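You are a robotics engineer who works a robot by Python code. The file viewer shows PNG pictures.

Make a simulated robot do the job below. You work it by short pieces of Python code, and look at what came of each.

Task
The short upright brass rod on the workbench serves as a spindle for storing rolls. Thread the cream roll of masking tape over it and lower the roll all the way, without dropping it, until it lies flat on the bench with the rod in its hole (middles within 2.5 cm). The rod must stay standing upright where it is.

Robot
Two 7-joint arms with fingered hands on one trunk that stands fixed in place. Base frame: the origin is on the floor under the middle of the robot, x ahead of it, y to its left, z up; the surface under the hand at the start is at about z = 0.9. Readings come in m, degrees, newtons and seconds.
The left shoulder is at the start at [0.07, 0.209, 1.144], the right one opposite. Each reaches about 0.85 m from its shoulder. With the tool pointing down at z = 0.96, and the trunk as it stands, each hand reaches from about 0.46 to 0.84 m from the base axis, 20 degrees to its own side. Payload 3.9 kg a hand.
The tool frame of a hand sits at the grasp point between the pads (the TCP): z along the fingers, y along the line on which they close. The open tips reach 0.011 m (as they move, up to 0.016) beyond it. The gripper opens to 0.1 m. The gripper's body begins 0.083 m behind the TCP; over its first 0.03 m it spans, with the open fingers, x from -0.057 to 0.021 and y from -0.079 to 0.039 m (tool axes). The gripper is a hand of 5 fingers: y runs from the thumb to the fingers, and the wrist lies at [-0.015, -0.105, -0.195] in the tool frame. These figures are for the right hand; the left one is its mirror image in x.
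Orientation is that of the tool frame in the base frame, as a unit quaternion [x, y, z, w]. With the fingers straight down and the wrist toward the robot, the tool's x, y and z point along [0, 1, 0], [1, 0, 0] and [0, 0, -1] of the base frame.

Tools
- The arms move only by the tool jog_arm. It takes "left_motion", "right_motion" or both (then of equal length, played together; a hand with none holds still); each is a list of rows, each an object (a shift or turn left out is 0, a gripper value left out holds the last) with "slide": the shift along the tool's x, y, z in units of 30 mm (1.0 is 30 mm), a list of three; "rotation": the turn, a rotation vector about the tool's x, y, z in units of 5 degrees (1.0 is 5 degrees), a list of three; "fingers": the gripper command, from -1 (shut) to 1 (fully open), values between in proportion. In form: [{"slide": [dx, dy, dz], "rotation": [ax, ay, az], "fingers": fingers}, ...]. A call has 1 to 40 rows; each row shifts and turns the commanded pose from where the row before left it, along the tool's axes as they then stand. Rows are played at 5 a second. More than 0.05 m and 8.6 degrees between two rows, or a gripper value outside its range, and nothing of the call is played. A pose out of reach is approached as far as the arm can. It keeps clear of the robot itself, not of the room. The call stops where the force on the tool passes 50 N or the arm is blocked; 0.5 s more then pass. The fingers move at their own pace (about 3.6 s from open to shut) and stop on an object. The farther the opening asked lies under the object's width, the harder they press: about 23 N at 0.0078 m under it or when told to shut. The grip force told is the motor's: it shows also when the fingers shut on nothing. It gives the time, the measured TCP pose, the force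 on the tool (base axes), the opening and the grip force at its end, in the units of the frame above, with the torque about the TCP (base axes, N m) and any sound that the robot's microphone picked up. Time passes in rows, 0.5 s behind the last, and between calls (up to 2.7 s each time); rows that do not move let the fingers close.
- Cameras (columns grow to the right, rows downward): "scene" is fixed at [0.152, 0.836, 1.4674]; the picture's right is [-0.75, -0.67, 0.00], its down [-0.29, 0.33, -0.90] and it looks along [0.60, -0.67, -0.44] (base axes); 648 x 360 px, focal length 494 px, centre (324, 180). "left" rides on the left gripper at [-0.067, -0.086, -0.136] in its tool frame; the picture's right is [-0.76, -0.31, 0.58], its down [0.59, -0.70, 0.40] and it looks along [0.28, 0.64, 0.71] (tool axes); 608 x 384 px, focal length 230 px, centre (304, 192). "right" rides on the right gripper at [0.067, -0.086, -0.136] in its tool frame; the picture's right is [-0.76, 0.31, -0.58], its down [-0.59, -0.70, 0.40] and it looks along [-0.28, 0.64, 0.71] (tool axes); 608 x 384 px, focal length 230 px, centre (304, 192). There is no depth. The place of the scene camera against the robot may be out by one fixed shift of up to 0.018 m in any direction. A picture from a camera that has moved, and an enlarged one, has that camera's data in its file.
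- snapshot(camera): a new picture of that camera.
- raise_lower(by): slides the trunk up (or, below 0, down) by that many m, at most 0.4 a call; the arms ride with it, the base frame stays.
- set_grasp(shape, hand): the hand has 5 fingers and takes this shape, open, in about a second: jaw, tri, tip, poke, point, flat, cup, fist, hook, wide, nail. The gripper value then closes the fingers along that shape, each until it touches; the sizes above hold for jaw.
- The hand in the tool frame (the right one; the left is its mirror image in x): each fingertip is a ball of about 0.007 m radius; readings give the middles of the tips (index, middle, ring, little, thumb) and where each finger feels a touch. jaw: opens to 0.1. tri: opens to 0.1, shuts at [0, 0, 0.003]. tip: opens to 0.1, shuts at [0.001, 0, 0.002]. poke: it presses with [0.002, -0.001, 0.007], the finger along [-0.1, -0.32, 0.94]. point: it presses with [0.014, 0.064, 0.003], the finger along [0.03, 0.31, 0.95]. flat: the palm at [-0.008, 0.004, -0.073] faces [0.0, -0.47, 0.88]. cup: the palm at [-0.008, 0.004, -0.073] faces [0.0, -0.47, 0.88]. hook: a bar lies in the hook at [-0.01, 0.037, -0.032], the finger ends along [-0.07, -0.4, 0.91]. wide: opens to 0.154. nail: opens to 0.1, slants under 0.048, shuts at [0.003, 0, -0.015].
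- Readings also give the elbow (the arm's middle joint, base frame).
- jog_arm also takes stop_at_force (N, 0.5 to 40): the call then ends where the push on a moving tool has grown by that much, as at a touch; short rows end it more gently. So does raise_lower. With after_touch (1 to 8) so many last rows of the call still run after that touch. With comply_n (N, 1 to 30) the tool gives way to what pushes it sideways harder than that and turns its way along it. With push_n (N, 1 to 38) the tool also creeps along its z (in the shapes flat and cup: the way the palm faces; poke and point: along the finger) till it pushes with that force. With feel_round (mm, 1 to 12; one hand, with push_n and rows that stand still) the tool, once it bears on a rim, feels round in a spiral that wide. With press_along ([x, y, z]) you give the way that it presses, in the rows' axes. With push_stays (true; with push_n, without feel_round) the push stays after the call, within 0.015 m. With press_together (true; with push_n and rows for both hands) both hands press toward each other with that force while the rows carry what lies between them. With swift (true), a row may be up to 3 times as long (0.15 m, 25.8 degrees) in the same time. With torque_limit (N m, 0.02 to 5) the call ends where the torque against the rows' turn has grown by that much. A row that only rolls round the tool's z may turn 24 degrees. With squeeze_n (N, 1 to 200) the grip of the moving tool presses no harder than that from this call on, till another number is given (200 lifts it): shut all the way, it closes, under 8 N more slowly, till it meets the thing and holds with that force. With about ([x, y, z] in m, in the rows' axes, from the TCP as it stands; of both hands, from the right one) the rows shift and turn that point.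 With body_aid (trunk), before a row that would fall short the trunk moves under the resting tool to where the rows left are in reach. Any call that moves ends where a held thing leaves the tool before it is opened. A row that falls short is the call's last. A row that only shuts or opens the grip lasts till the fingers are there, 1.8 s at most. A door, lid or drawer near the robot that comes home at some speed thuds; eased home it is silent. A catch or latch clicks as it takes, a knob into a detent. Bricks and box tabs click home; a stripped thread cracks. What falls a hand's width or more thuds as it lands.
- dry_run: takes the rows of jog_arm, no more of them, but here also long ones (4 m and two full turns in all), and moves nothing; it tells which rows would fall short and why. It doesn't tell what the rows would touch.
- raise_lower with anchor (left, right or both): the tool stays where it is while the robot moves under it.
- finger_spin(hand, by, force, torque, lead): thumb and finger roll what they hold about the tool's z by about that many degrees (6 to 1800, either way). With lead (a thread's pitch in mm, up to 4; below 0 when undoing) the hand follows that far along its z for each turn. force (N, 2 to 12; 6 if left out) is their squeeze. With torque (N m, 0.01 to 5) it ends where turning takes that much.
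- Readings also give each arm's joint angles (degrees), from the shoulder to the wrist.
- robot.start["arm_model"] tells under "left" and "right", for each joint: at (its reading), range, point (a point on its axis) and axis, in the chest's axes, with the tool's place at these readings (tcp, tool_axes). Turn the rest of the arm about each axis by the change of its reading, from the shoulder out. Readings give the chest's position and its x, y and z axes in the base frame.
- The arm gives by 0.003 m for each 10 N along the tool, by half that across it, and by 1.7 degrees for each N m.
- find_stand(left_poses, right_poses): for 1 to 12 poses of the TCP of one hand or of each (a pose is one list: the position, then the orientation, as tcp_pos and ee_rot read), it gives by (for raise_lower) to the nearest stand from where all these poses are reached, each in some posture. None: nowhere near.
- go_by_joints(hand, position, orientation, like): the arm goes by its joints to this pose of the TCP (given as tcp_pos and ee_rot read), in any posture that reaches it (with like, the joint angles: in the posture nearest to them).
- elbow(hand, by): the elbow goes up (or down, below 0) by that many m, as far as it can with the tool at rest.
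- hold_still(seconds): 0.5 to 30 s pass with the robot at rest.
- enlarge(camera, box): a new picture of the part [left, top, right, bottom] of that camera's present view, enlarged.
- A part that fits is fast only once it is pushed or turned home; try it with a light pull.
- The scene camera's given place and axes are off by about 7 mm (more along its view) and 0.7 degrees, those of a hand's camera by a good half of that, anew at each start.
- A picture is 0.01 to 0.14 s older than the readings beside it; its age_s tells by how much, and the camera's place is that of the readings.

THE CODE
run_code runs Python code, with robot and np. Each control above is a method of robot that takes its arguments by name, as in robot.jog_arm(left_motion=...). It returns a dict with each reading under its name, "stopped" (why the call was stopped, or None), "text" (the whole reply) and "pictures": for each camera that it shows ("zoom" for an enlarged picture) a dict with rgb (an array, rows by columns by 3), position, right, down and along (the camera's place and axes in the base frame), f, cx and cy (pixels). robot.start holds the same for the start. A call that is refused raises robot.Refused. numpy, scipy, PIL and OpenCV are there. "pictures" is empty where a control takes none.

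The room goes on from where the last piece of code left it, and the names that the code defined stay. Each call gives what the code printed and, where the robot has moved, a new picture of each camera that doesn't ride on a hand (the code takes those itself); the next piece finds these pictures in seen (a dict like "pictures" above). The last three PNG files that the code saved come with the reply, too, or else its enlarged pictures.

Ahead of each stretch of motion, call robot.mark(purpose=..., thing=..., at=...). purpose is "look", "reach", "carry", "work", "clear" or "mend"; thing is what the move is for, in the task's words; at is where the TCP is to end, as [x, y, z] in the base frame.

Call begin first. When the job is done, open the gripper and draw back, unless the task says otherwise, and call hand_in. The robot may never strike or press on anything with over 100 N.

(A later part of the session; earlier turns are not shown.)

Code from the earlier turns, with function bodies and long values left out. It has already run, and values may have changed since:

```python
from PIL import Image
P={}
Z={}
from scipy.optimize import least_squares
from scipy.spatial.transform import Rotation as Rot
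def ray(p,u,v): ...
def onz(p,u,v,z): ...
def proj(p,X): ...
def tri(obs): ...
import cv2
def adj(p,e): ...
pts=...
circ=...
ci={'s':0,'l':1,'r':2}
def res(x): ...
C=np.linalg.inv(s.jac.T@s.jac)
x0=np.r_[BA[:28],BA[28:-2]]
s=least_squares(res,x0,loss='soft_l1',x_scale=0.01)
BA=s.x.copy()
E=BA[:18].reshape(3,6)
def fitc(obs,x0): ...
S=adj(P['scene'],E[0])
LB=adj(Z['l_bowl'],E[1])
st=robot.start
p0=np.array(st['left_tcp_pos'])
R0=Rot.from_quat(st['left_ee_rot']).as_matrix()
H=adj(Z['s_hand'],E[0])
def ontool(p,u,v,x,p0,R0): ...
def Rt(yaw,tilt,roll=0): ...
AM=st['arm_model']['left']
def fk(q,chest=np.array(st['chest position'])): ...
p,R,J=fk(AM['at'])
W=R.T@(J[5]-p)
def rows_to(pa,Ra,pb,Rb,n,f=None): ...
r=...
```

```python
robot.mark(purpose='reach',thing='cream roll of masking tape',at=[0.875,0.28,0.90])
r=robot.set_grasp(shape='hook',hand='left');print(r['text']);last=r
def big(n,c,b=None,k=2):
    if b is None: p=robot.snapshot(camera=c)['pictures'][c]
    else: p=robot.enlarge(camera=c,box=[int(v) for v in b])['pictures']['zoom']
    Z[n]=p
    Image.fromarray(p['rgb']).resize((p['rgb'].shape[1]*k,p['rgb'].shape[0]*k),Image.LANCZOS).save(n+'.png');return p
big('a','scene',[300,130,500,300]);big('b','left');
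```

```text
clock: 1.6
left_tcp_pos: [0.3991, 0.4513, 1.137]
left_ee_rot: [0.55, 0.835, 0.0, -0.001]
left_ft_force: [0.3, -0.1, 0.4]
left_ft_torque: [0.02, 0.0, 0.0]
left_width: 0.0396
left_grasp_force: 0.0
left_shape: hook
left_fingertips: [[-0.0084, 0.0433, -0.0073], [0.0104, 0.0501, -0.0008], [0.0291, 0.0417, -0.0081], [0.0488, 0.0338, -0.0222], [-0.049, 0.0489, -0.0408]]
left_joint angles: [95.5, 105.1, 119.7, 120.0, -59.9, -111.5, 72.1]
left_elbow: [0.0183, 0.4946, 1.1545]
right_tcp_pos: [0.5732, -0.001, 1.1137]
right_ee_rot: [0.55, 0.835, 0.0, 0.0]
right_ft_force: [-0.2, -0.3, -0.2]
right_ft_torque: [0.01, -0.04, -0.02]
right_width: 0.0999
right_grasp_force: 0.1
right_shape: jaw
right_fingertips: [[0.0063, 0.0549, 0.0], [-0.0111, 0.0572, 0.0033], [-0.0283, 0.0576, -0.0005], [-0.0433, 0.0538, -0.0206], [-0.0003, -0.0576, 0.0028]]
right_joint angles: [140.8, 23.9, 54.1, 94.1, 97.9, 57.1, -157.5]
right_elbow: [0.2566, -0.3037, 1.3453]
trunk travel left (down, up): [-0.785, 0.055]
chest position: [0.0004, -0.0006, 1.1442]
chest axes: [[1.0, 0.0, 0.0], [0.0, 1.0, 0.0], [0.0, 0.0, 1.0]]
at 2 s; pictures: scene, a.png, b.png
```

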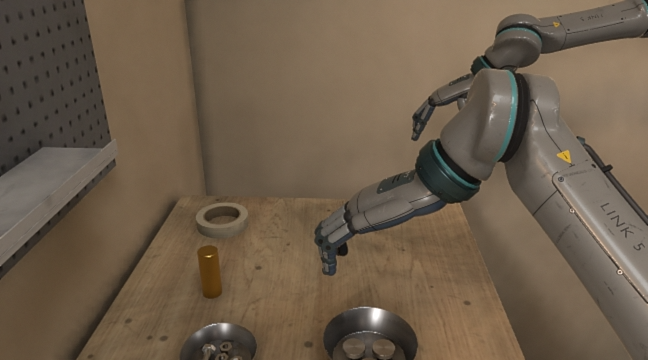

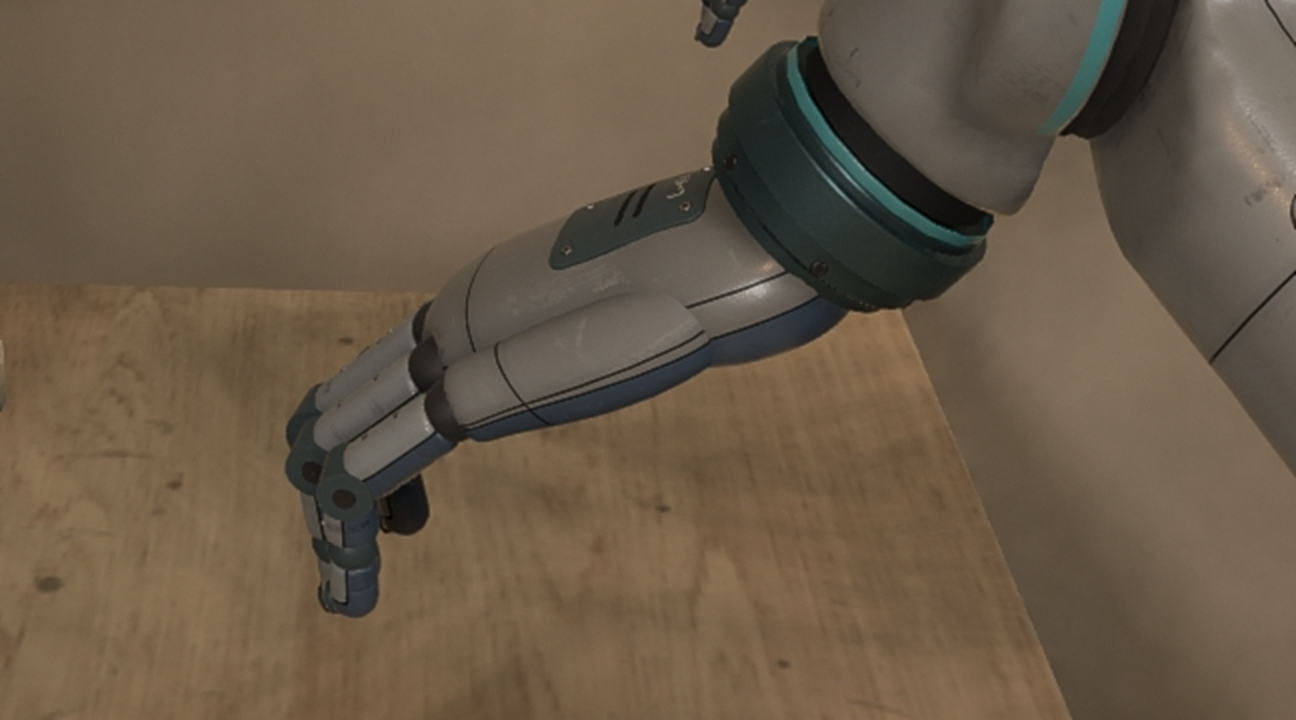

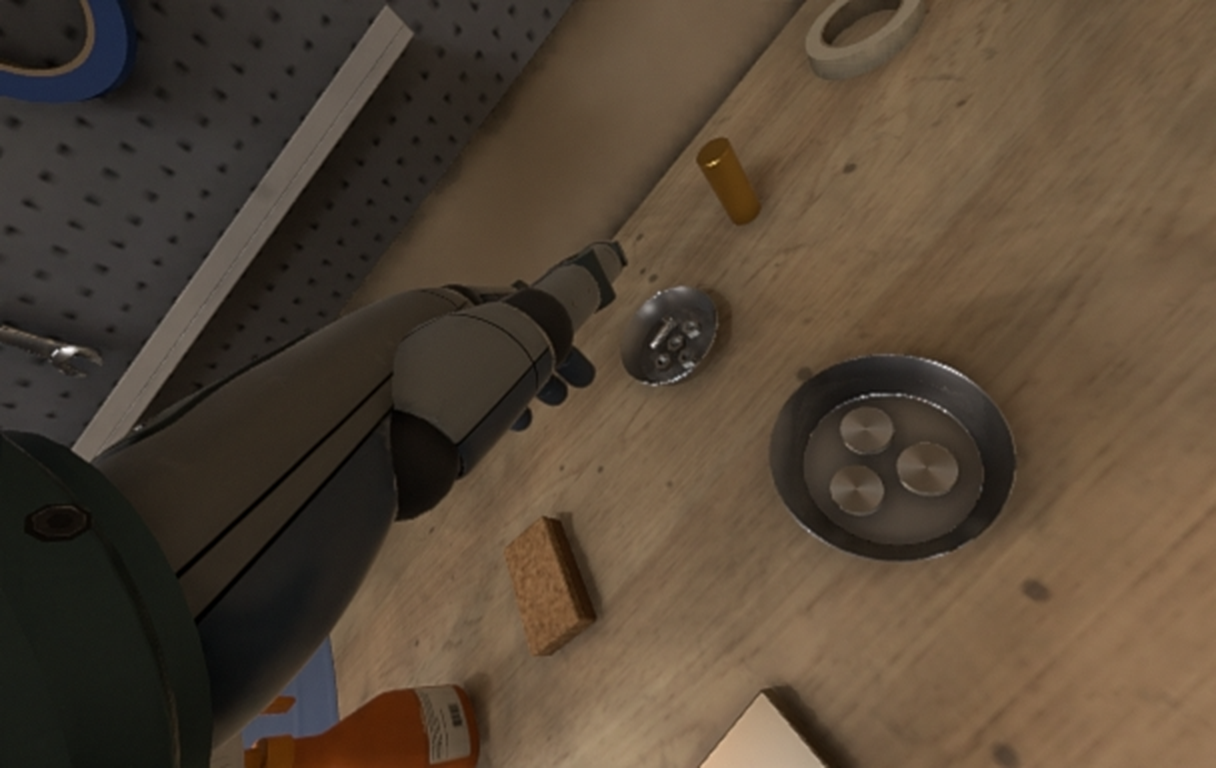

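```python
print('shelf end',tri([(S,232/2,281/2),(P['left'],388/2,5/2)]),tri([(S,234/2,313/2),(P['left'],413/2,34/2)]))
def pose(r=None):
    r=r or last
    return np.array(r['left_tcp_pos']),Rot.from_quat(r['left_ee_rot']).as_matrix()
def rows_of(seq,fing=None):
    out=[]
    for i in range(1,len(seq)):
        (pa,Ra),(pb,Rb)=seq[i-1],seq[i]
        row={'slide':[float(v) for v in Ra.T@(pb-pa)/0.03],'rotation':[float(v) for v in np.degrees(Rot.from_matrix(Ra.T@Rb).as_rotvec())/5]}
        if fing is not None: row['fingers']=float(fing if np.isscalar(fing) else fing[i-1])
        out.append(row)
    return out
def ease(n):
    u=np.linspace(0,1,n+1);return 0.3*u+0.7*(3*u**2-2*u**3)
def seg(a,b,n,about=np.zeros(3),via=None):
    (pa,Ra),(pb,Rb)=a,b;rv=Rot.from_matrix(Ra.T@Rb).as_rotvec();out=[]
    qa,qb=pa+Ra@about,pb+Rb@about
    for s in ease(n):
        R=Ra@Rot.from_rotvec(rv*s).as_matrix()
        if via is None: q=qa+(qb-qa)*s
        else:
            c=[qa]+[np.array(v) for v in via]+[qb]
            while len(c)>1: c=[c[i]*(1-s)+c[i+1]*s for i in range(len(c)-1)]
            q=c[0]
        out.append((q-R@about,R))
    return out
TIP=np.array(last['left_fingertips']);HK=(TIP[0]+TIP[2])/2
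T0=np.array([0.940,0.2844]);zb=0.898;SH=J[1].copy()
az=np.degrees(np.arctan2(T0[1]-SH[1],T0[0]-SH[0]));u=np.array([np.cos(np.radians(az)),np.sin(np.radians(az))]);print(SH,az)
for t in [33,35,37,39]:
  for dz in [0.08,0.1]:
    R=Rt(az,t);p=np.r_[T0-0.024*u,0.919]-R@HK;w=p+R@W
    print(t,dz,p,w,np.linalg.norm(w-SH+[0,0,dz]),'cam',(p+R@[-0.067,-0.086,-0.136])[2],'cuff',(p+R@[0,-0.079,-0.113])[2])
R=Rt(az,35);p=np.r_[T0-0.030*u,0.919+0.045+0.09]-R@HK
print((p+TIP@R.T));print(p,np.linalg.norm(p+R@W-SH))
hover=(p,R)
rows=rows_of(seg(pose(),hover,17));print(max(np.linalg.norm(x['slide']) for x in rows)*0.03)
print(robot.dry_run(left_motion=rows)['text'])
```

```text
shelf end (array([0.7291, 0.5783, 1.2385]), [0.0005, 0.0005]) (array([0.7304, 0.5804, 1.2172]), [0.001, 0.001])
[0.0704 0.2081 1.1442] 5.014375556793494
33 0.08 [0.8857 0.2692 0.8894] [0.6907 0.2671 0.9956] 0.6268800427581043 cam 0.956615317867967 cuff 0.9411383680503275
33 0.1 [0.8857 0.2692 0.8894] [0.6907 0.2671 0.9956] 0.6250064767326258 cam 0.956615317867967 cuff 0.9411383680503275
35 0.08 [0.8867 0.2693 0.8883] [0.6882 0.2669 0.9876] 0.6252822571403847 cam 0.9503926352111682 cuff 0.9355671732469788
35 0.1 [0.8867 0.2693 0.8883] [0.6882 0.2669 0.9876] 0.6231494732218704 cam 0.9503926352111682 cuff 0.9355671732469788
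37 0.08 [0.8878 0.2694 0.8873] [0.6859 0.2667 0.9796] 0.6240784633266961 cam 0.9441317054640296 cuff 0.9299757938950062
37 0.1 [0.8878 0.2694 0.8873] [0.6859 0.2667 0.9796] 0.6216838468216026 cam 0.9441317054640296 cuff 0.9299757938950062
39 0.08 [0.8889 0.2695 0.8863] [0.684  0.2665 0.9715] 0.62327241415643 cam 0.9378401566050253 cuff 0.9243710422288639
39 0.1 [0.8889 0.2695 0.8863] [0.684  0.2665 0.9715] 0.62061416117306 cam 0.9378401566050253 cuff 0.9243710422288639
[[0.9126 0.2632 1.0541]
 [0.9203 0.2827 1.0527]
 [0.9076 0.3004 1.0539]
 [0.8914 0.3187 1.0609]
 [0.9016 0.2215 1.0848]]
[0.8807 0.2688 1.0233] 0.6149552318026668
0.04184805387842179
every row is in reach
left fingertips at the last pose, as now bent (base frame): [[0.913, 0.265, 1.057], [0.921, 0.283, 1.054], [0.909, 0.301, 1.056], [0.892, 0.32, 1.062], [0.903, 0.223, 1.086]]
at 2 s; pictures: scene
```

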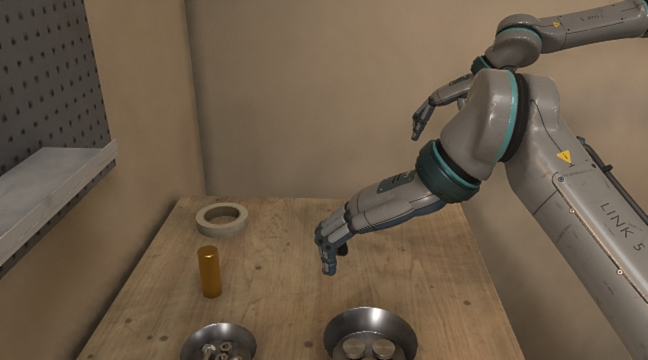

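```python
def show(r):
    global last
    last=r
    for k in ['stopped','clock','left_tcp_pos','left_ee_rot','left_ft_force','left_ft_torque','left_width','left_grasp_force','left_fingertips','left_joint angles','left_elbow','chest position']: print(k,r.get(k))
    for k in r:
        if k not in st and k!='by': print('*',k,r[k])
robot.mark(purpose='reach',thing='cream roll of masking tape',at=[float(v) for v in hover[0]])
show(robot.jog_arm(left_motion=rows))
big('h1','left');
```

```text
stopped None
clock 5.5
left_tcp_pos [0.8821, 0.2696, 1.0243]
left_ee_rot [0.644, 0.703, 0.223, 0.204]
left_ft_force [0.7, 0.3, -0.9]
left_ft_torque [0.02, -0.01, -0.01]
left_width 0.0396
left_grasp_force 0.0
left_fingertips [[-0.0088, 0.041, -0.0107], [0.0101, 0.0451, -0.0033], [0.03, 0.0384, -0.0082], [0.048, 0.0297, -0.0231], [-0.0491, 0.0478, -0.0382]]
left_joint angles [84.5, 23.3, 101.6, 33.7, -130.7, -27.5, 46.2]
left_elbow [0.3463, 0.2975, 1.1207]
chest position [0.0004, -0.0008, 1.1442]
* left joints allow a turn about the tool's z of [0.0, -30.0]
at 6 s; pictures: scene, h1.png
```

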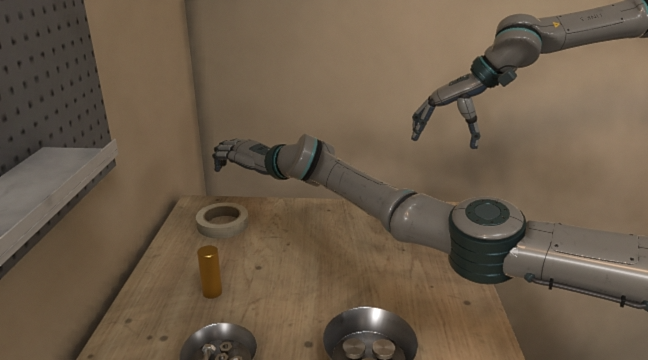

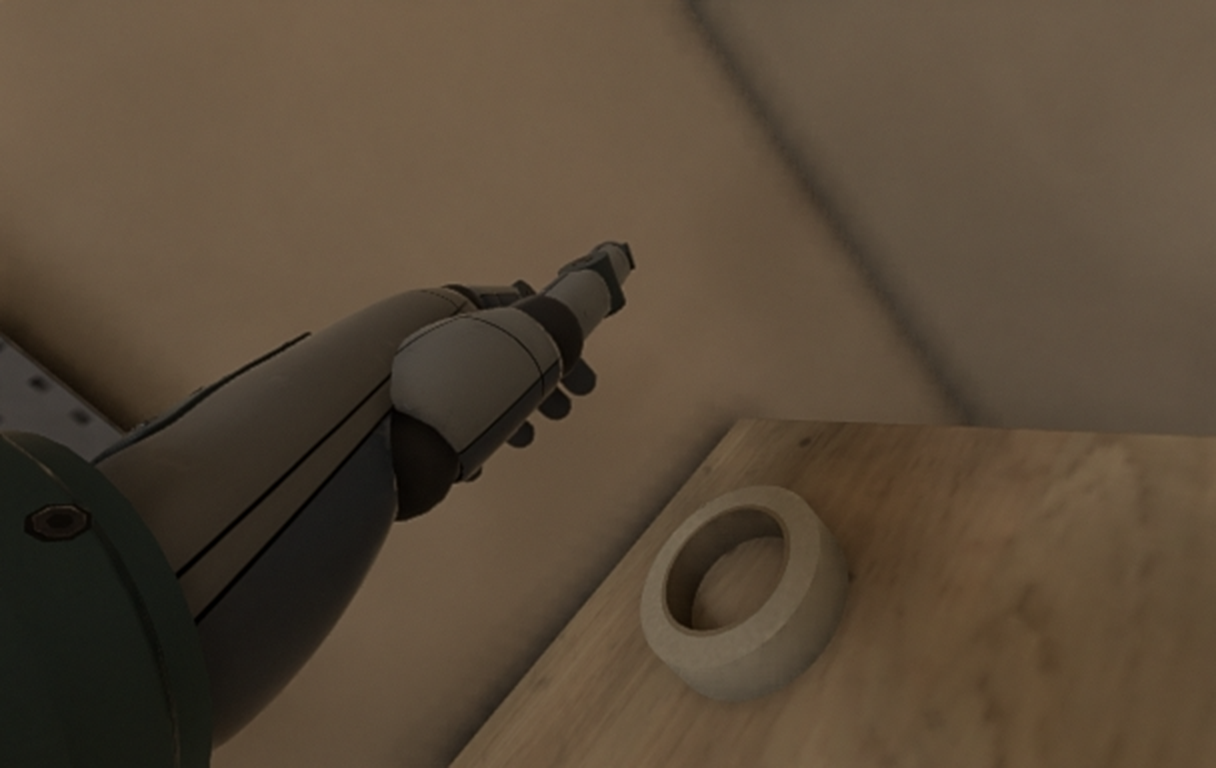

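```python
big('h1z','left',[300,205,450,360]);big('s1z','scene',[195,115,345,245]);big('s1arm','scene',[290,130,600,360]);
r1=last
```

```text
at 6 s; pictures: h1z.png, s1z.png, s1arm.png
```

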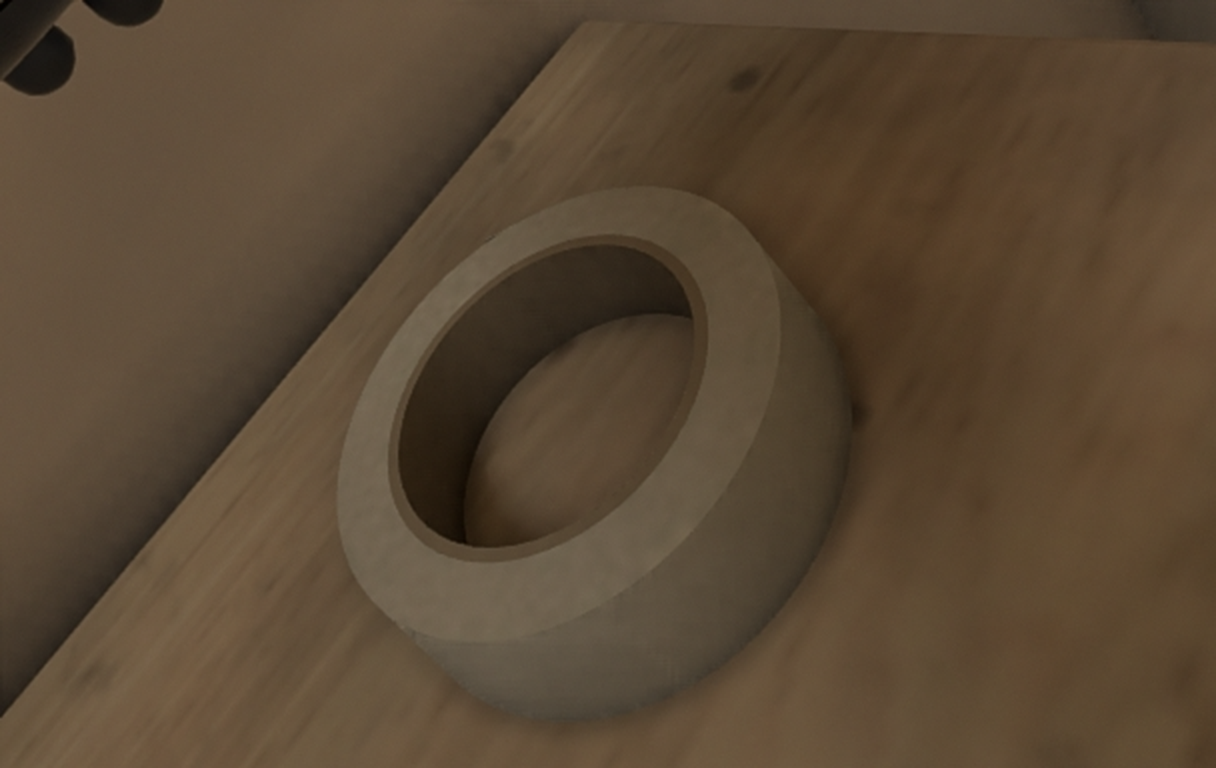

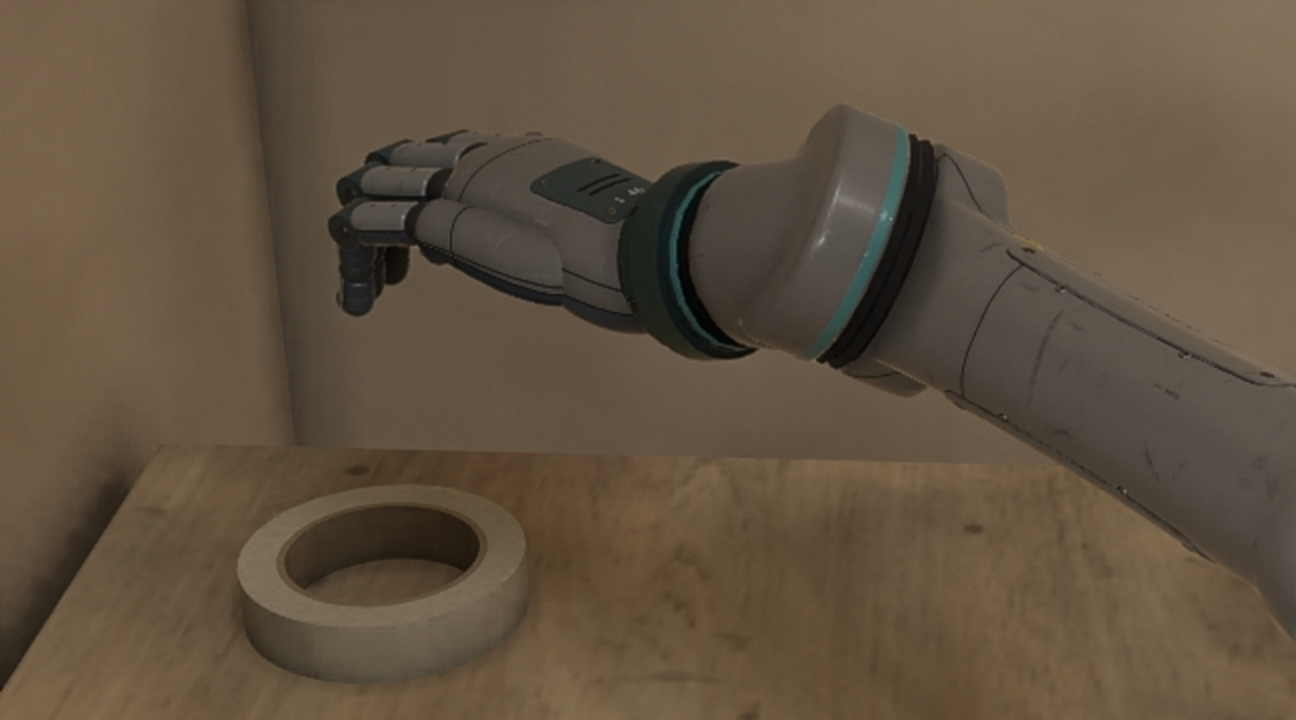

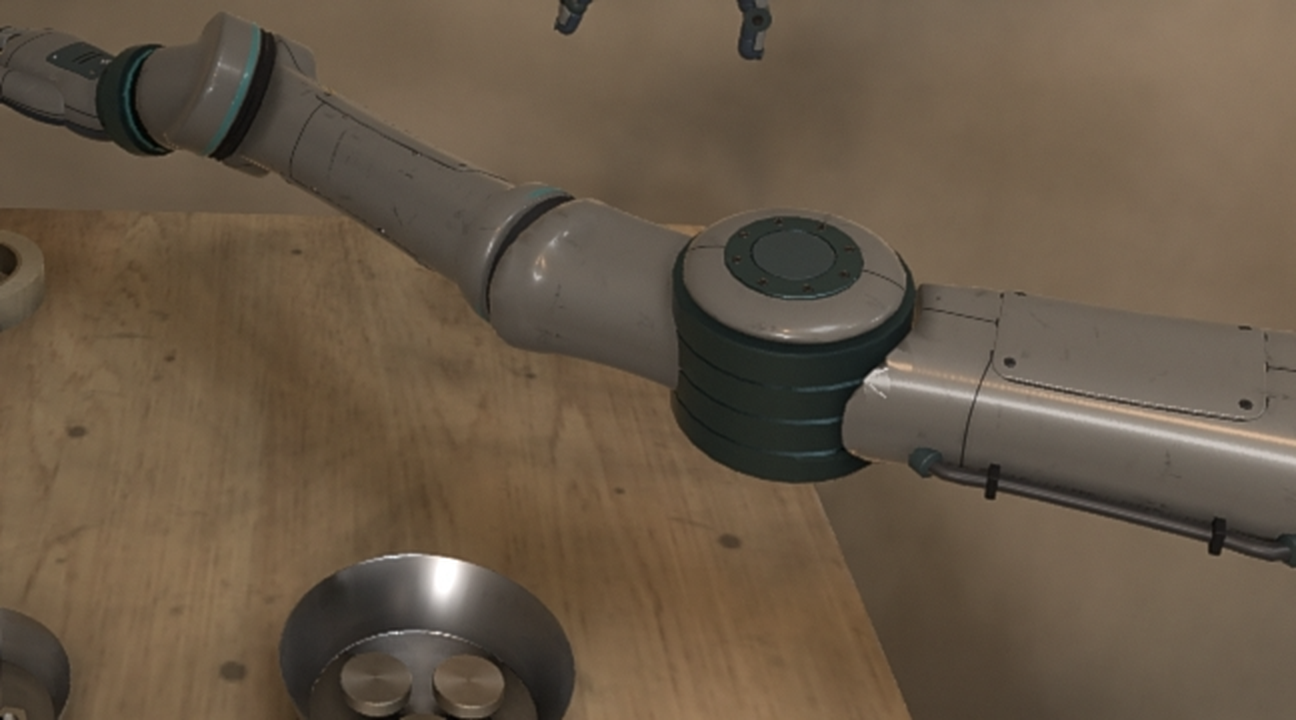

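```python
def adj(p,e):
    A=np.c_[p['right'],p['down'],p['along']];q=dict(p);B=A@Rot.from_rotvec(e[3:]).as_matrix()
    q['position']=np.array(p['position'])+A@e[:3];q['right'],q['down'],q['along']=B.T
    return q
h=lambda L:np.array(L,float)/2
pts['k2'].append(('l',Z['h1z'],745/2,78/2));pts['co'].append(('l',Z['h1z'],584/2,21/2))
pts['k7']=[('s',Z['s1arm'],730/2,541/2)]
del pts['k7']
circ['to'].append(('l',Z['h1z'],h([(337,490),(640,185),(780,320),(480,642),(650,571),(740,457),(730,214),(500,232),(400,328),(370,596)])))
circ['ti'].append(('l',Z['h1z'],h([(399,450),(605,245),(694,325),(490,548),(500,283),(430,360),(430,527)])))
circ['tb'].append(('l',Z['h1z'],h([(570,719),(852,425),(720,668),(810,562)])))
def tipw(r):
    p,R=pose(r);return p+np.array(r['left_fingertips'])@R.T
known=[('l',P['left'],tipw(st)[0],582/2,367/2),('l',P['left'],tipw(st)[1],558/2,391/2),('l',P['left'],tipw(st)[2],528/2,407/2),
('l',Z['h1'],tipw(r1)[0],581/2,380/2),('l',Z['h1'],tipw(r1)[1],557/2,405/2),('l',Z['h1'],tipw(r1)[2],521/2,433/2),
('r',P['right'],np.array(st['right_tcp_pos'])+Rot.from_quat(st['right_ee_rot']).apply(st['right_fingertips'][0]),644/2,368/2),
('r',P['right'],np.array(st['right_tcp_pos'])+Rot.from_quat(st['right_ee_rot']).apply(st['right_fingertips'][2]),696/2,408/2),
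('s',Z['s1z'],tipw(r1)[3],357/2,299/2),('s',Z['s_hand'],tipw(st)[4],777/2,642/2),('s',Z['s_hand'],tipw(st)[2],323/2,602/2)]
for c,p,X,u_,v_ in known: print(c,(proj(p,X)[0]-[u_,v_])/p['f']*np.linalg.norm(X-p['position']))
def res2(x):
    E=x[:18].reshape(3,6);o=list(res(x))
    for c,p,X,u_,v_ in known: o+=list((proj(adj(p,E[ci[c]]),X)[0]-[u_,v_])/p['f']*np.linalg.norm(X-p['position'])/0.002)
    return np.array(o)
x0=BA.copy();x0[:18]=0
for f_ in (res,res2):
    s=least_squares(f_,x0,loss='soft_l1',x_scale=0.01);C=np.linalg.inv(s.jac.T@s.jac)
    print(s.cost);print(s.x[:18].reshape(3,6));print(s.x[18:28]);print(np.sqrt(np.diag(C))[18:28])
print(np.round(res2(s.x),1));BA=s.x.copy();E=BA[:18].reshape(3,6)
```

```text
l [ 0.0025 -0.0016]
l [ 0.0032 -0.0024]
l [ 0.0015 -0.0023]
l [ 0.0019 -0.0034]
l [ 0.0019 -0.003 ]
l [ 0.0014 -0.0005]
r [-0.0058 -0.0016]
r [-0.0038 -0.0017]
s [0.0045 0.0041]
s [0.0127 0.0003]
s [0.0092 0.0023]
19.447965730223306
[[ 0.0087  0.0024 -0.0024  0.0011 -0.0024 -0.0056]
 [ 0.0029 -0.0048 -0.0012 -0.0022 -0.0022 -0.0031]
 [-0.0036 -0.0024 -0.0004  0.0019 -0.0025  0.0117]]
[0.9013 0.9358 0.2844 0.0558 0.0379 0.0245 0.7614 0.4411 0.0173 0.0879]
[0.0031 0.0034 0.0037 0.0004 0.0004 0.0004 0.0029 0.0038 0.0003 0.0007]
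21.956553186222038
[[ 0.0103  0.0009 -0.0059 -0.0011 -0.0033 -0.0085]
 [ 0.0028 -0.0033 -0.0017 -0.0036 -0.0026 -0.0033]
 [-0.0042 -0.0017 -0.0006  0.0027 -0.0041  0.0102]]
[0.9002 0.9345 0.2854 0.0558 0.0379 0.0245 0.7599 0.4419 0.0172 0.0883]
[0.0013 0.0021 0.001  0.0003 0.0003 0.0004 0.0015 0.0012 0.0003 0.0006]
[ 1.1  0.1 -0.7 -0.1 -0.4 -1.   0.9 -1.1 -0.6 -0.7 -0.5 -0.6 -1.4 -0.6
 -0.2  0.5 -0.8  1.9  0.   0.   0.2  0.4 -0.   0.1 -0.7  0.1 -0.   0.5
  0.3 -0.1  0.3  0.5 -0.4 -0.5 -0.  -0.2 -0.4  0.  -0.2  0.3  1.   0.4
 -0.5 -0.3  0.1  0.4  0.1  0.6 -0.6 -0.8 -0.  -0.1  0.3  0.7 -0.4  0.7
  0.1 -1.2 -0.7 -0.6  0.2  0.3  0.3 -0.1 -0.1 -0.9 -1.2 -2.3 -0.4  0.4
 -0.6  1.   1.6  0.8  0.7  0.1  0.3 -0.3  0.3  0.2 -0.9 -0.4  0.7  0.2
 -0.1 -0.1  0.4  0.5  0.3  0.4  0.3  0.4 -0.5 -0.1 -0.1 -0.3 -0.2  0.3
 -0.3 -0.8 -0.1  0.4  0.4  0.6  0.2  0.1 -2.  -1.8  0.4 -0.9  0.4  0.4
 -0.1 -0.   0.5 -0.3  0.1  0.2  0.7  0.2  0.5 -0.3 -0.2  0.7 -0.5 -0.4
 -0.5 -0.4 -0.1 -0.1  0.1  0.3 -0.  -0.2  0.   0.2  0.5  0.6  0.  -0.2
  0.1 -0.1 -0.4 -0.1 -0.3 -0.3  0.9 -0.4  0.3  0.7  0.1 -0.5  0.2  0.7
 -0.7 -0.1 -0.2]
at 6 s; pictures: none, as the robot has not moved
```

```python
T0=BA[19:21].copy();zb=0.900;ZT=0.9247;RI=0.038;RO=0.0558;ROD=BA[24:26].copy()
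TIP=np.array(last['left_fingertips']);HK=(TIP[0]+TIP[2])/2
az=np.degrees(np.arctan2(T0[1]-SH[1],T0[0]-SH[0]));u=np.array([np.cos(np.radians(az)),np.sin(np.radians(az))]);vv=np.array([-u[1],u[0]])
def Rr(yaw,t,rho):
    return Rot.from_euler('z',yaw,degrees=True).as_matrix()@Rot.from_euler('x',rho,degrees=True).as_matrix()@Rt(0,t)
for t in [31,33,35,37]:
  for rho in [0,4,8]:
    R=Rr(az,t,rho);p=np.r_[T0-0.0225*u-0.001*vv,0.9215]-R@HK;w=p+R@W;tp=p+TIP@R.T
    print(t,rho,'w',w[2].round(3),[np.linalg.norm(w-SH+[0,0,dz]).round(4) for dz in(0.06,0.08,0.1)],'cam',(p+R@[-0.067,-0.086,-0.136])[2].round(3),'rad',np.linalg.norm(tp[:,:2]-T0,axis=1),'h',tp[:,2]-ZT)
print('box', [onz(adj(Z['b'],E[1]),765/2,692/2,z) for z in (0.92,0.95,0.98)])
big('c','right');
```

```text
31 0 w 1.006 [np.float64(0.6302), np.float64(0.6281), np.float64(0.6265)] cam 0.965 rad [0.03   0.0148 0.0294 0.0527 0.0679] h [-0.0015 -0.0057 -0.0049  0.0033  0.0256]
31 4 w 1.006 [np.float64(0.6302), np.float64(0.6281), np.float64(0.6265)] cam 0.96 rad [0.0301 0.0148 0.0295 0.0523 0.0695] h [-0.0028 -0.0057 -0.0036  0.0059  0.0214]
31 8 w 1.006 [np.float64(0.6303), np.float64(0.6281), np.float64(0.6266)] cam 0.954 rad [0.0301 0.0147 0.0295 0.0518 0.071 ] h [-0.0042 -0.0057 -0.0022  0.0085  0.017 ]
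33 0 w 0.998 [np.float64(0.6285), np.float64(0.626), np.float64(0.6242)] cam 0.959 rad [0.0301 0.0147 0.0294 0.0529 0.0683] h [-0.0014 -0.0054 -0.005   0.0028  0.0253]
33 4 w 0.998 [np.float64(0.6284), np.float64(0.626), np.float64(0.6242)] cam 0.954 rad [0.0301 0.0147 0.0294 0.0525 0.07  ] h [-0.0028 -0.0054 -0.0036  0.0054  0.0211]
33 8 w 0.998 [np.float64(0.6285), np.float64(0.6261), np.float64(0.6243)] cam 0.948 rad [0.0301 0.0147 0.0294 0.052  0.0714] h [-0.0042 -0.0055 -0.0022  0.0079  0.0167]
35 0 w 0.99 [np.float64(0.6271), np.float64(0.6244), np.float64(0.6223)] cam 0.953 rad [0.0301 0.0146 0.0293 0.053  0.0688] h [-0.0014 -0.0051 -0.005   0.0022  0.025 ]
35 4 w 0.99 [np.float64(0.627), np.float64(0.6244), np.float64(0.6223)] cam 0.948 rad [0.0302 0.0146 0.0294 0.0527 0.0704] h [-0.0028 -0.0052 -0.0036  0.0048  0.0208]
35 8 w 0.99 [np.float64(0.6271), np.float64(0.6244), np.float64(0.6224)] cam 0.942 rad [0.0302 0.0146 0.0294 0.0522 0.0718] h [-0.0041 -0.0052 -0.0023  0.0074  0.0164]
37 0 w 0.982 [np.float64(0.6261), np.float64(0.6231), np.float64(0.6208)] cam 0.947 rad [0.0302 0.0146 0.0293 0.0531 0.0693] h [-0.0014 -0.0049 -0.005   0.0017  0.0246]
37 4 w 0.983 [np.float64(0.626), np.float64(0.6231), np.float64(0.6208)] cam 0.941 rad [0.0302 0.0146 0.0293 0.0528 0.0708] h [-0.0028 -0.0049 -0.0036  0.0043  0.0204]
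37 8 w 0.982 [np.float64(0.6261), np.float64(0.6231), np.float64(0.6208)] cam 0.936 rad [0.0302 0.0145 0.0293 0.0524 0.0722] h [-0.0041 -0.0049 -0.0023  0.0068  0.0161]
box [array([0.3161, 0.4776, 0.92  ]), array([0.3189, 0.4671, 0.95  ]), array([0.3216, 0.4567, 0.98  ])]
at 6 s; pictures: c.png
```

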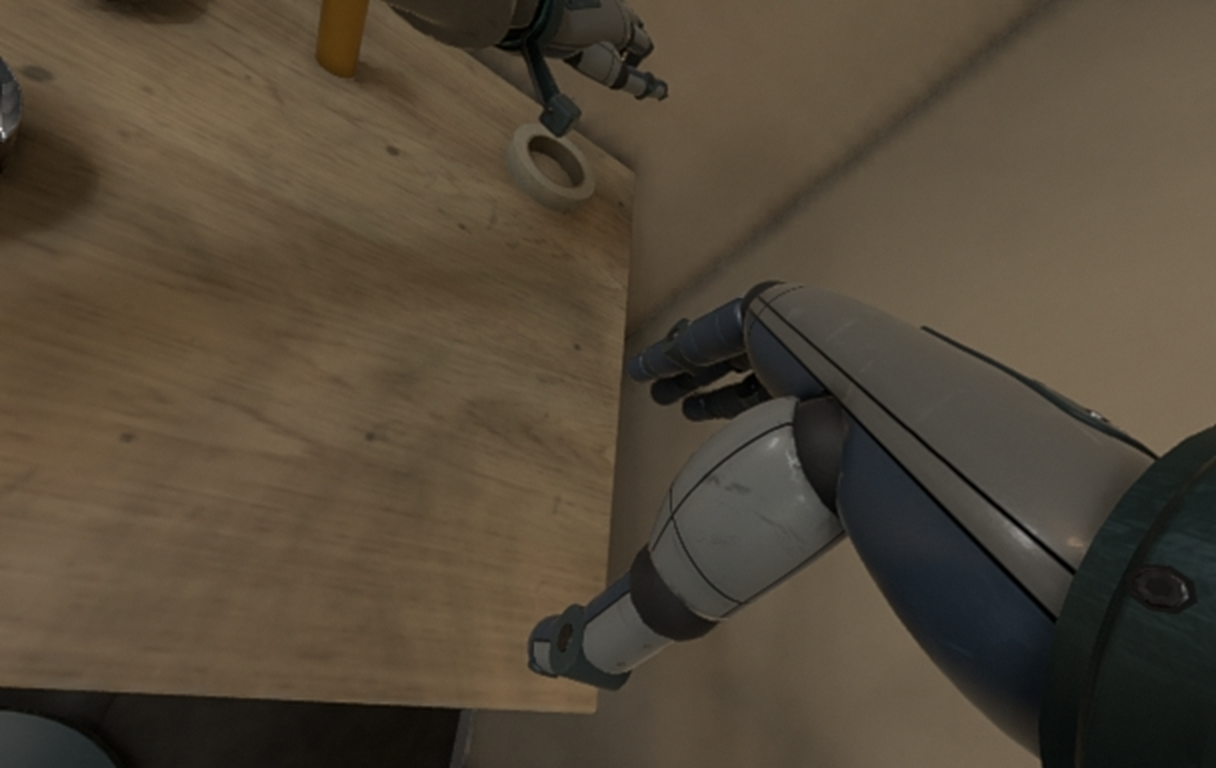

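```python
Rh=Rr(az,35,8);ph=np.r_[T0-0.0225*u-0.0005*vv,0.9222]-Rh@HK
robot.mark(purpose='reach',thing='cream roll of masking tape',at=[float(v) for v in ph])
show(robot.raise_lower(by=-0.10))
print(tipw(last))
rows=rows_of(seg(pose(),(ph,Rh),6,about=HK,via=[ph+Rh@HK+[0,0,0.022]]))
print(robot.dry_run(left_motion=rows)['text'])
def ring(c,r,z): 
    a=np.linspace(0,2*np.pi,48,endpoint=False);return np.c_[c[0]+r*np.cos(a),c[1]+r*np.sin(a),np.full(48,z)]
def over(n,c,sets,k=2,gain=1.0):
    p=Z[n];im=np.array(Image.fromarray(p['rgb']).resize((p['rgb'].shape[1]*k,p['rgb'].shape[0]*k),Image.LANCZOS))
    im=np.ascontiguousarray(np.clip(im*gain,0,255).astype(np.uint8))
    for X,col in sets:
        for a,b in proj(adj(p,E[ci[c]]),X)*k:
            if abs(a)<5000 and abs(b)<5000: cv2.circle(im,(int(round(a)),int(round(b))),2,col,-1)
    Image.fromarray(im).save(n+'.png')
big('h2','left',[200,110,440,290]);over('h2','l',[(ring(T0,RO,ZT),(0,255,0)),(ring(T0,RI,ZT),(0,255,255)),(ring(T0,RO,zb),(255,0,0)),(tipw(last),(255,255,0))],gain=1.5)
big('s2','scene',[180,160,340,260]);
```

```text
stopped None
clock 7.3
left_tcp_pos [0.8811, 0.2698, 0.926]
left_ee_rot [0.643, 0.703, 0.224, 0.205]
left_ft_force [0.9, 0.1, -0.3]
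left_ft_torque [0.0, -0.02, 0.04]
left_width 0.0396
left_grasp_force 0.0
left_fingertips [[-0.0088, 0.041, -0.0107], [0.0101, 0.0451, -0.0033], [0.03, 0.0384, -0.0082], [0.048, 0.0297, -0.0231], [-0.0491, 0.0478, -0.0382]]
left_joint angles [84.3, 23.2, 102.4, 33.6, -131.1, -27.5, 46.0]
left_elbow [0.347, 0.2956, 1.0245]
chest position [-0.0012, -0.0005, 1.043]
[[0.909  0.2635 0.9585]
 [0.9149 0.283  0.9548]
 [0.9049 0.302  0.9549]
 [0.8876 0.3186 0.962 ]
 [0.9023 0.2224 0.9848]]
every row is in reach
left fingertips at the last pose, as now bent (base frame): [[0.915, 0.264, 0.92], [0.92, 0.284, 0.919], [0.911, 0.302, 0.923], [0.893, 0.318, 0.931], [0.907, 0.22, 0.941]]
at 7 s; pictures: scene, h2.png, s2.png
```

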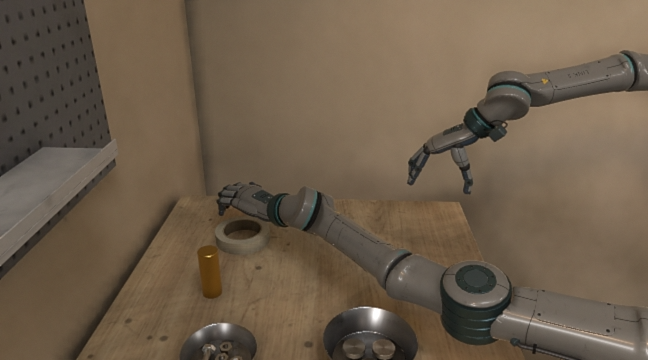

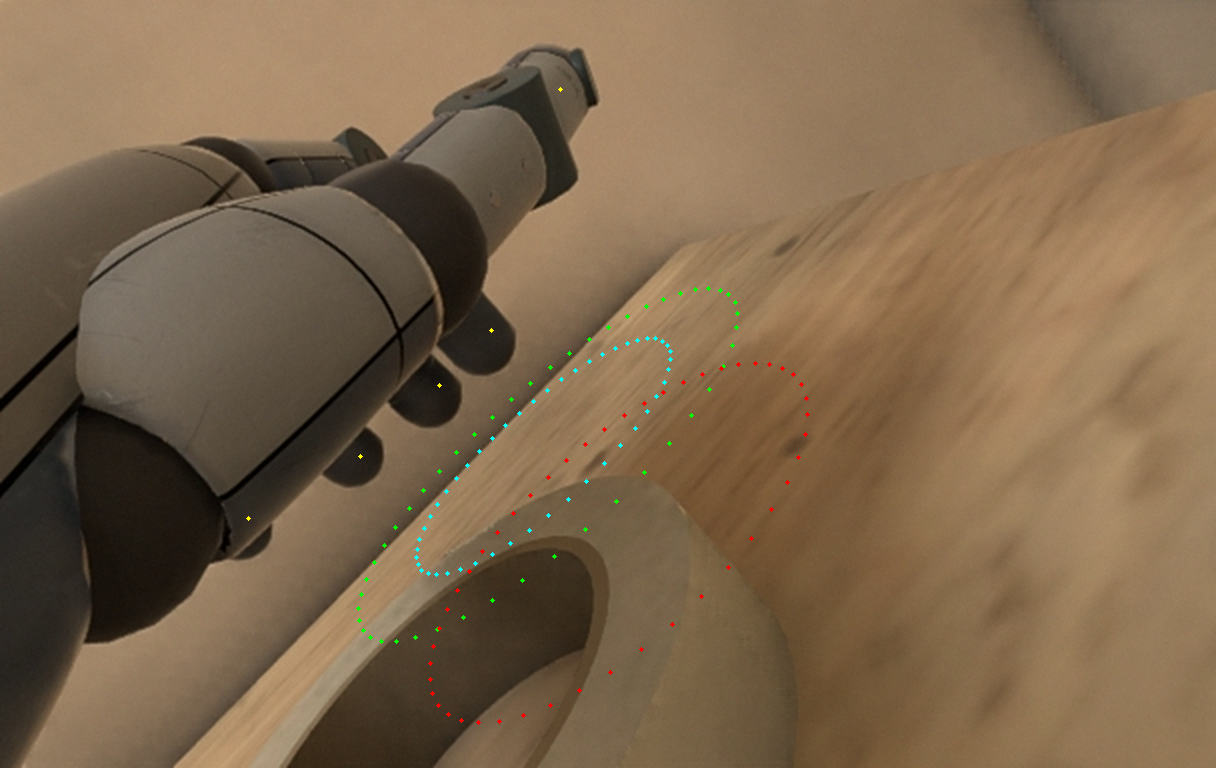

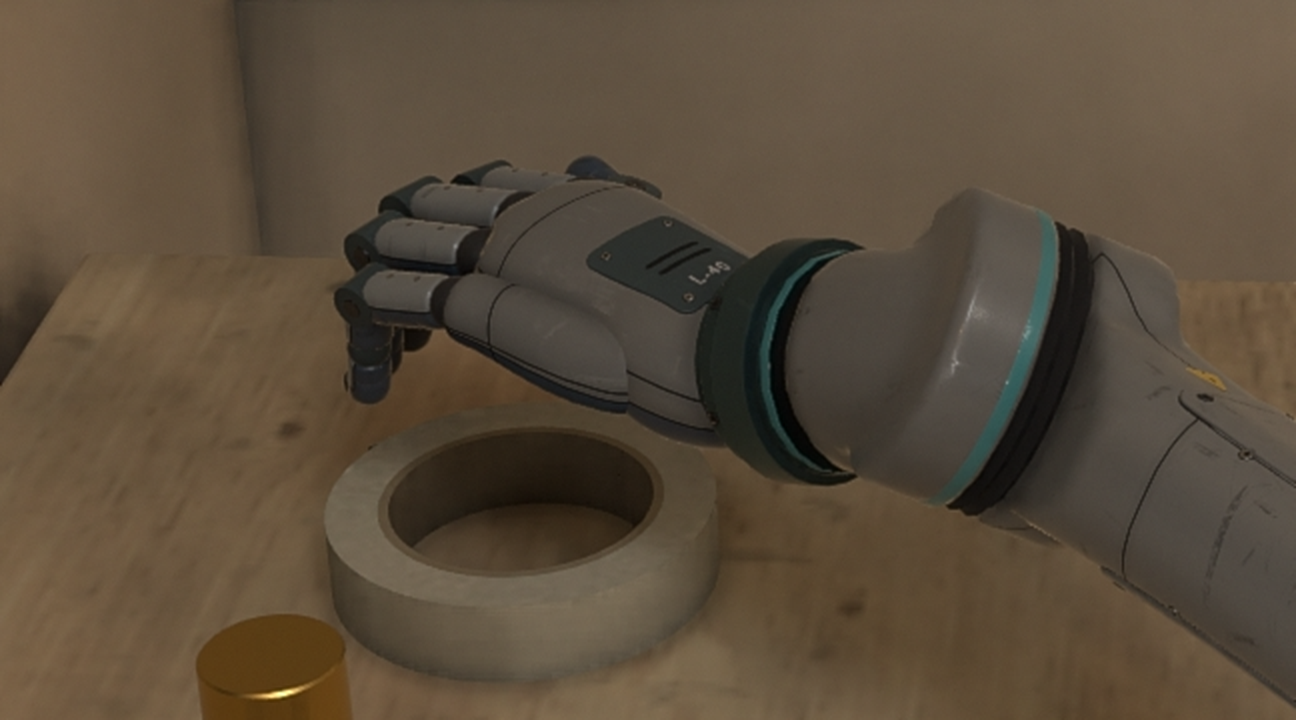

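```python
print(last['text'])
S2=adj(Z['s2'],E[0])
def fit2(obs,r,z,x0):
    s=least_squares(lambda x:[np.hypot(*(onz(p,a,b,z)[:2]-x))-r for p,uv in obs for a,b in uv],x0);return s.x,np.round(s.fun,4)
print(fit2([(S2,h([(325,520),(717,495),(500,605),(400,587),(650,570),(420,423),(360,461)]))],RO,ZT,[0.86,0.29]))
big('h3','left');big('s3','scene',[180,200,300,305]);big('r3','right',[130,0,340,150]);
r3=last
```

```text
clock: 7.3
left_tcp_pos: [0.8811, 0.2698, 0.926]
left_ee_rot: [0.643, 0.703, 0.224, 0.205]
left_ft_force: [0.9, 0.1, -0.3]
left_ft_torque: [0.0, -0.02, 0.04]
left_width: 0.0396
left_grasp_force: 0.0
left_shape: hook
left_fingertips: [[-0.0088, 0.041, -0.0107], [0.0101, 0.0451, -0.0033], [0.03, 0.0384, -0.0082], [0.048, 0.0297, -0.0231], [-0.0491, 0.0478, -0.0382]]
left_joint angles: [84.3, 23.2, 102.4, 33.6, -131.1, -27.5, 46.0]
left_elbow: [0.347, 0.2956, 1.0245]
right_tcp_pos: [0.574, 0.0011, 1.0159]
right_ee_rot: [0.55, 0.835, 0.001, 0.001]
right_ft_force: [-0.4, 0.9, -0.2]
right_ft_torque: [-0.02, -0.02, 0.0]
right_width: 0.0999
right_grasp_force: 0.1
right_shape: jaw
right_fingertips: [[0.0063, 0.0549, 0.0], [-0.0111, 0.0572, 0.0033], [-0.0283, 0.0576, -0.0005], [-0.0433, 0.0538, -0.0206], [-0.0003, -0.0576, 0.0028]]
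right_joint angles: [141.0, 23.8, 54.1, 94.1, 98.1, 57.1, -157.5]
right_elbow: [0.2562, -0.304, 1.2457]
trunk travel left (down, up): [-0.685, 0.155]
chest position: [-0.0012, -0.0005, 1.043]
chest axes: [[1.0, 0.0, 0.0005], [0.0, 1.0, 0.0], [-0.0005, 0.0, 1.0]]
(array([0.8552, 0.2921]), array([ 0.0008, -0.0003,  0.0005, -0.0009,  0.    ,  0.0003, -0.0009]))
at 7 s; pictures: h3.png, s3.png, r3.png
```

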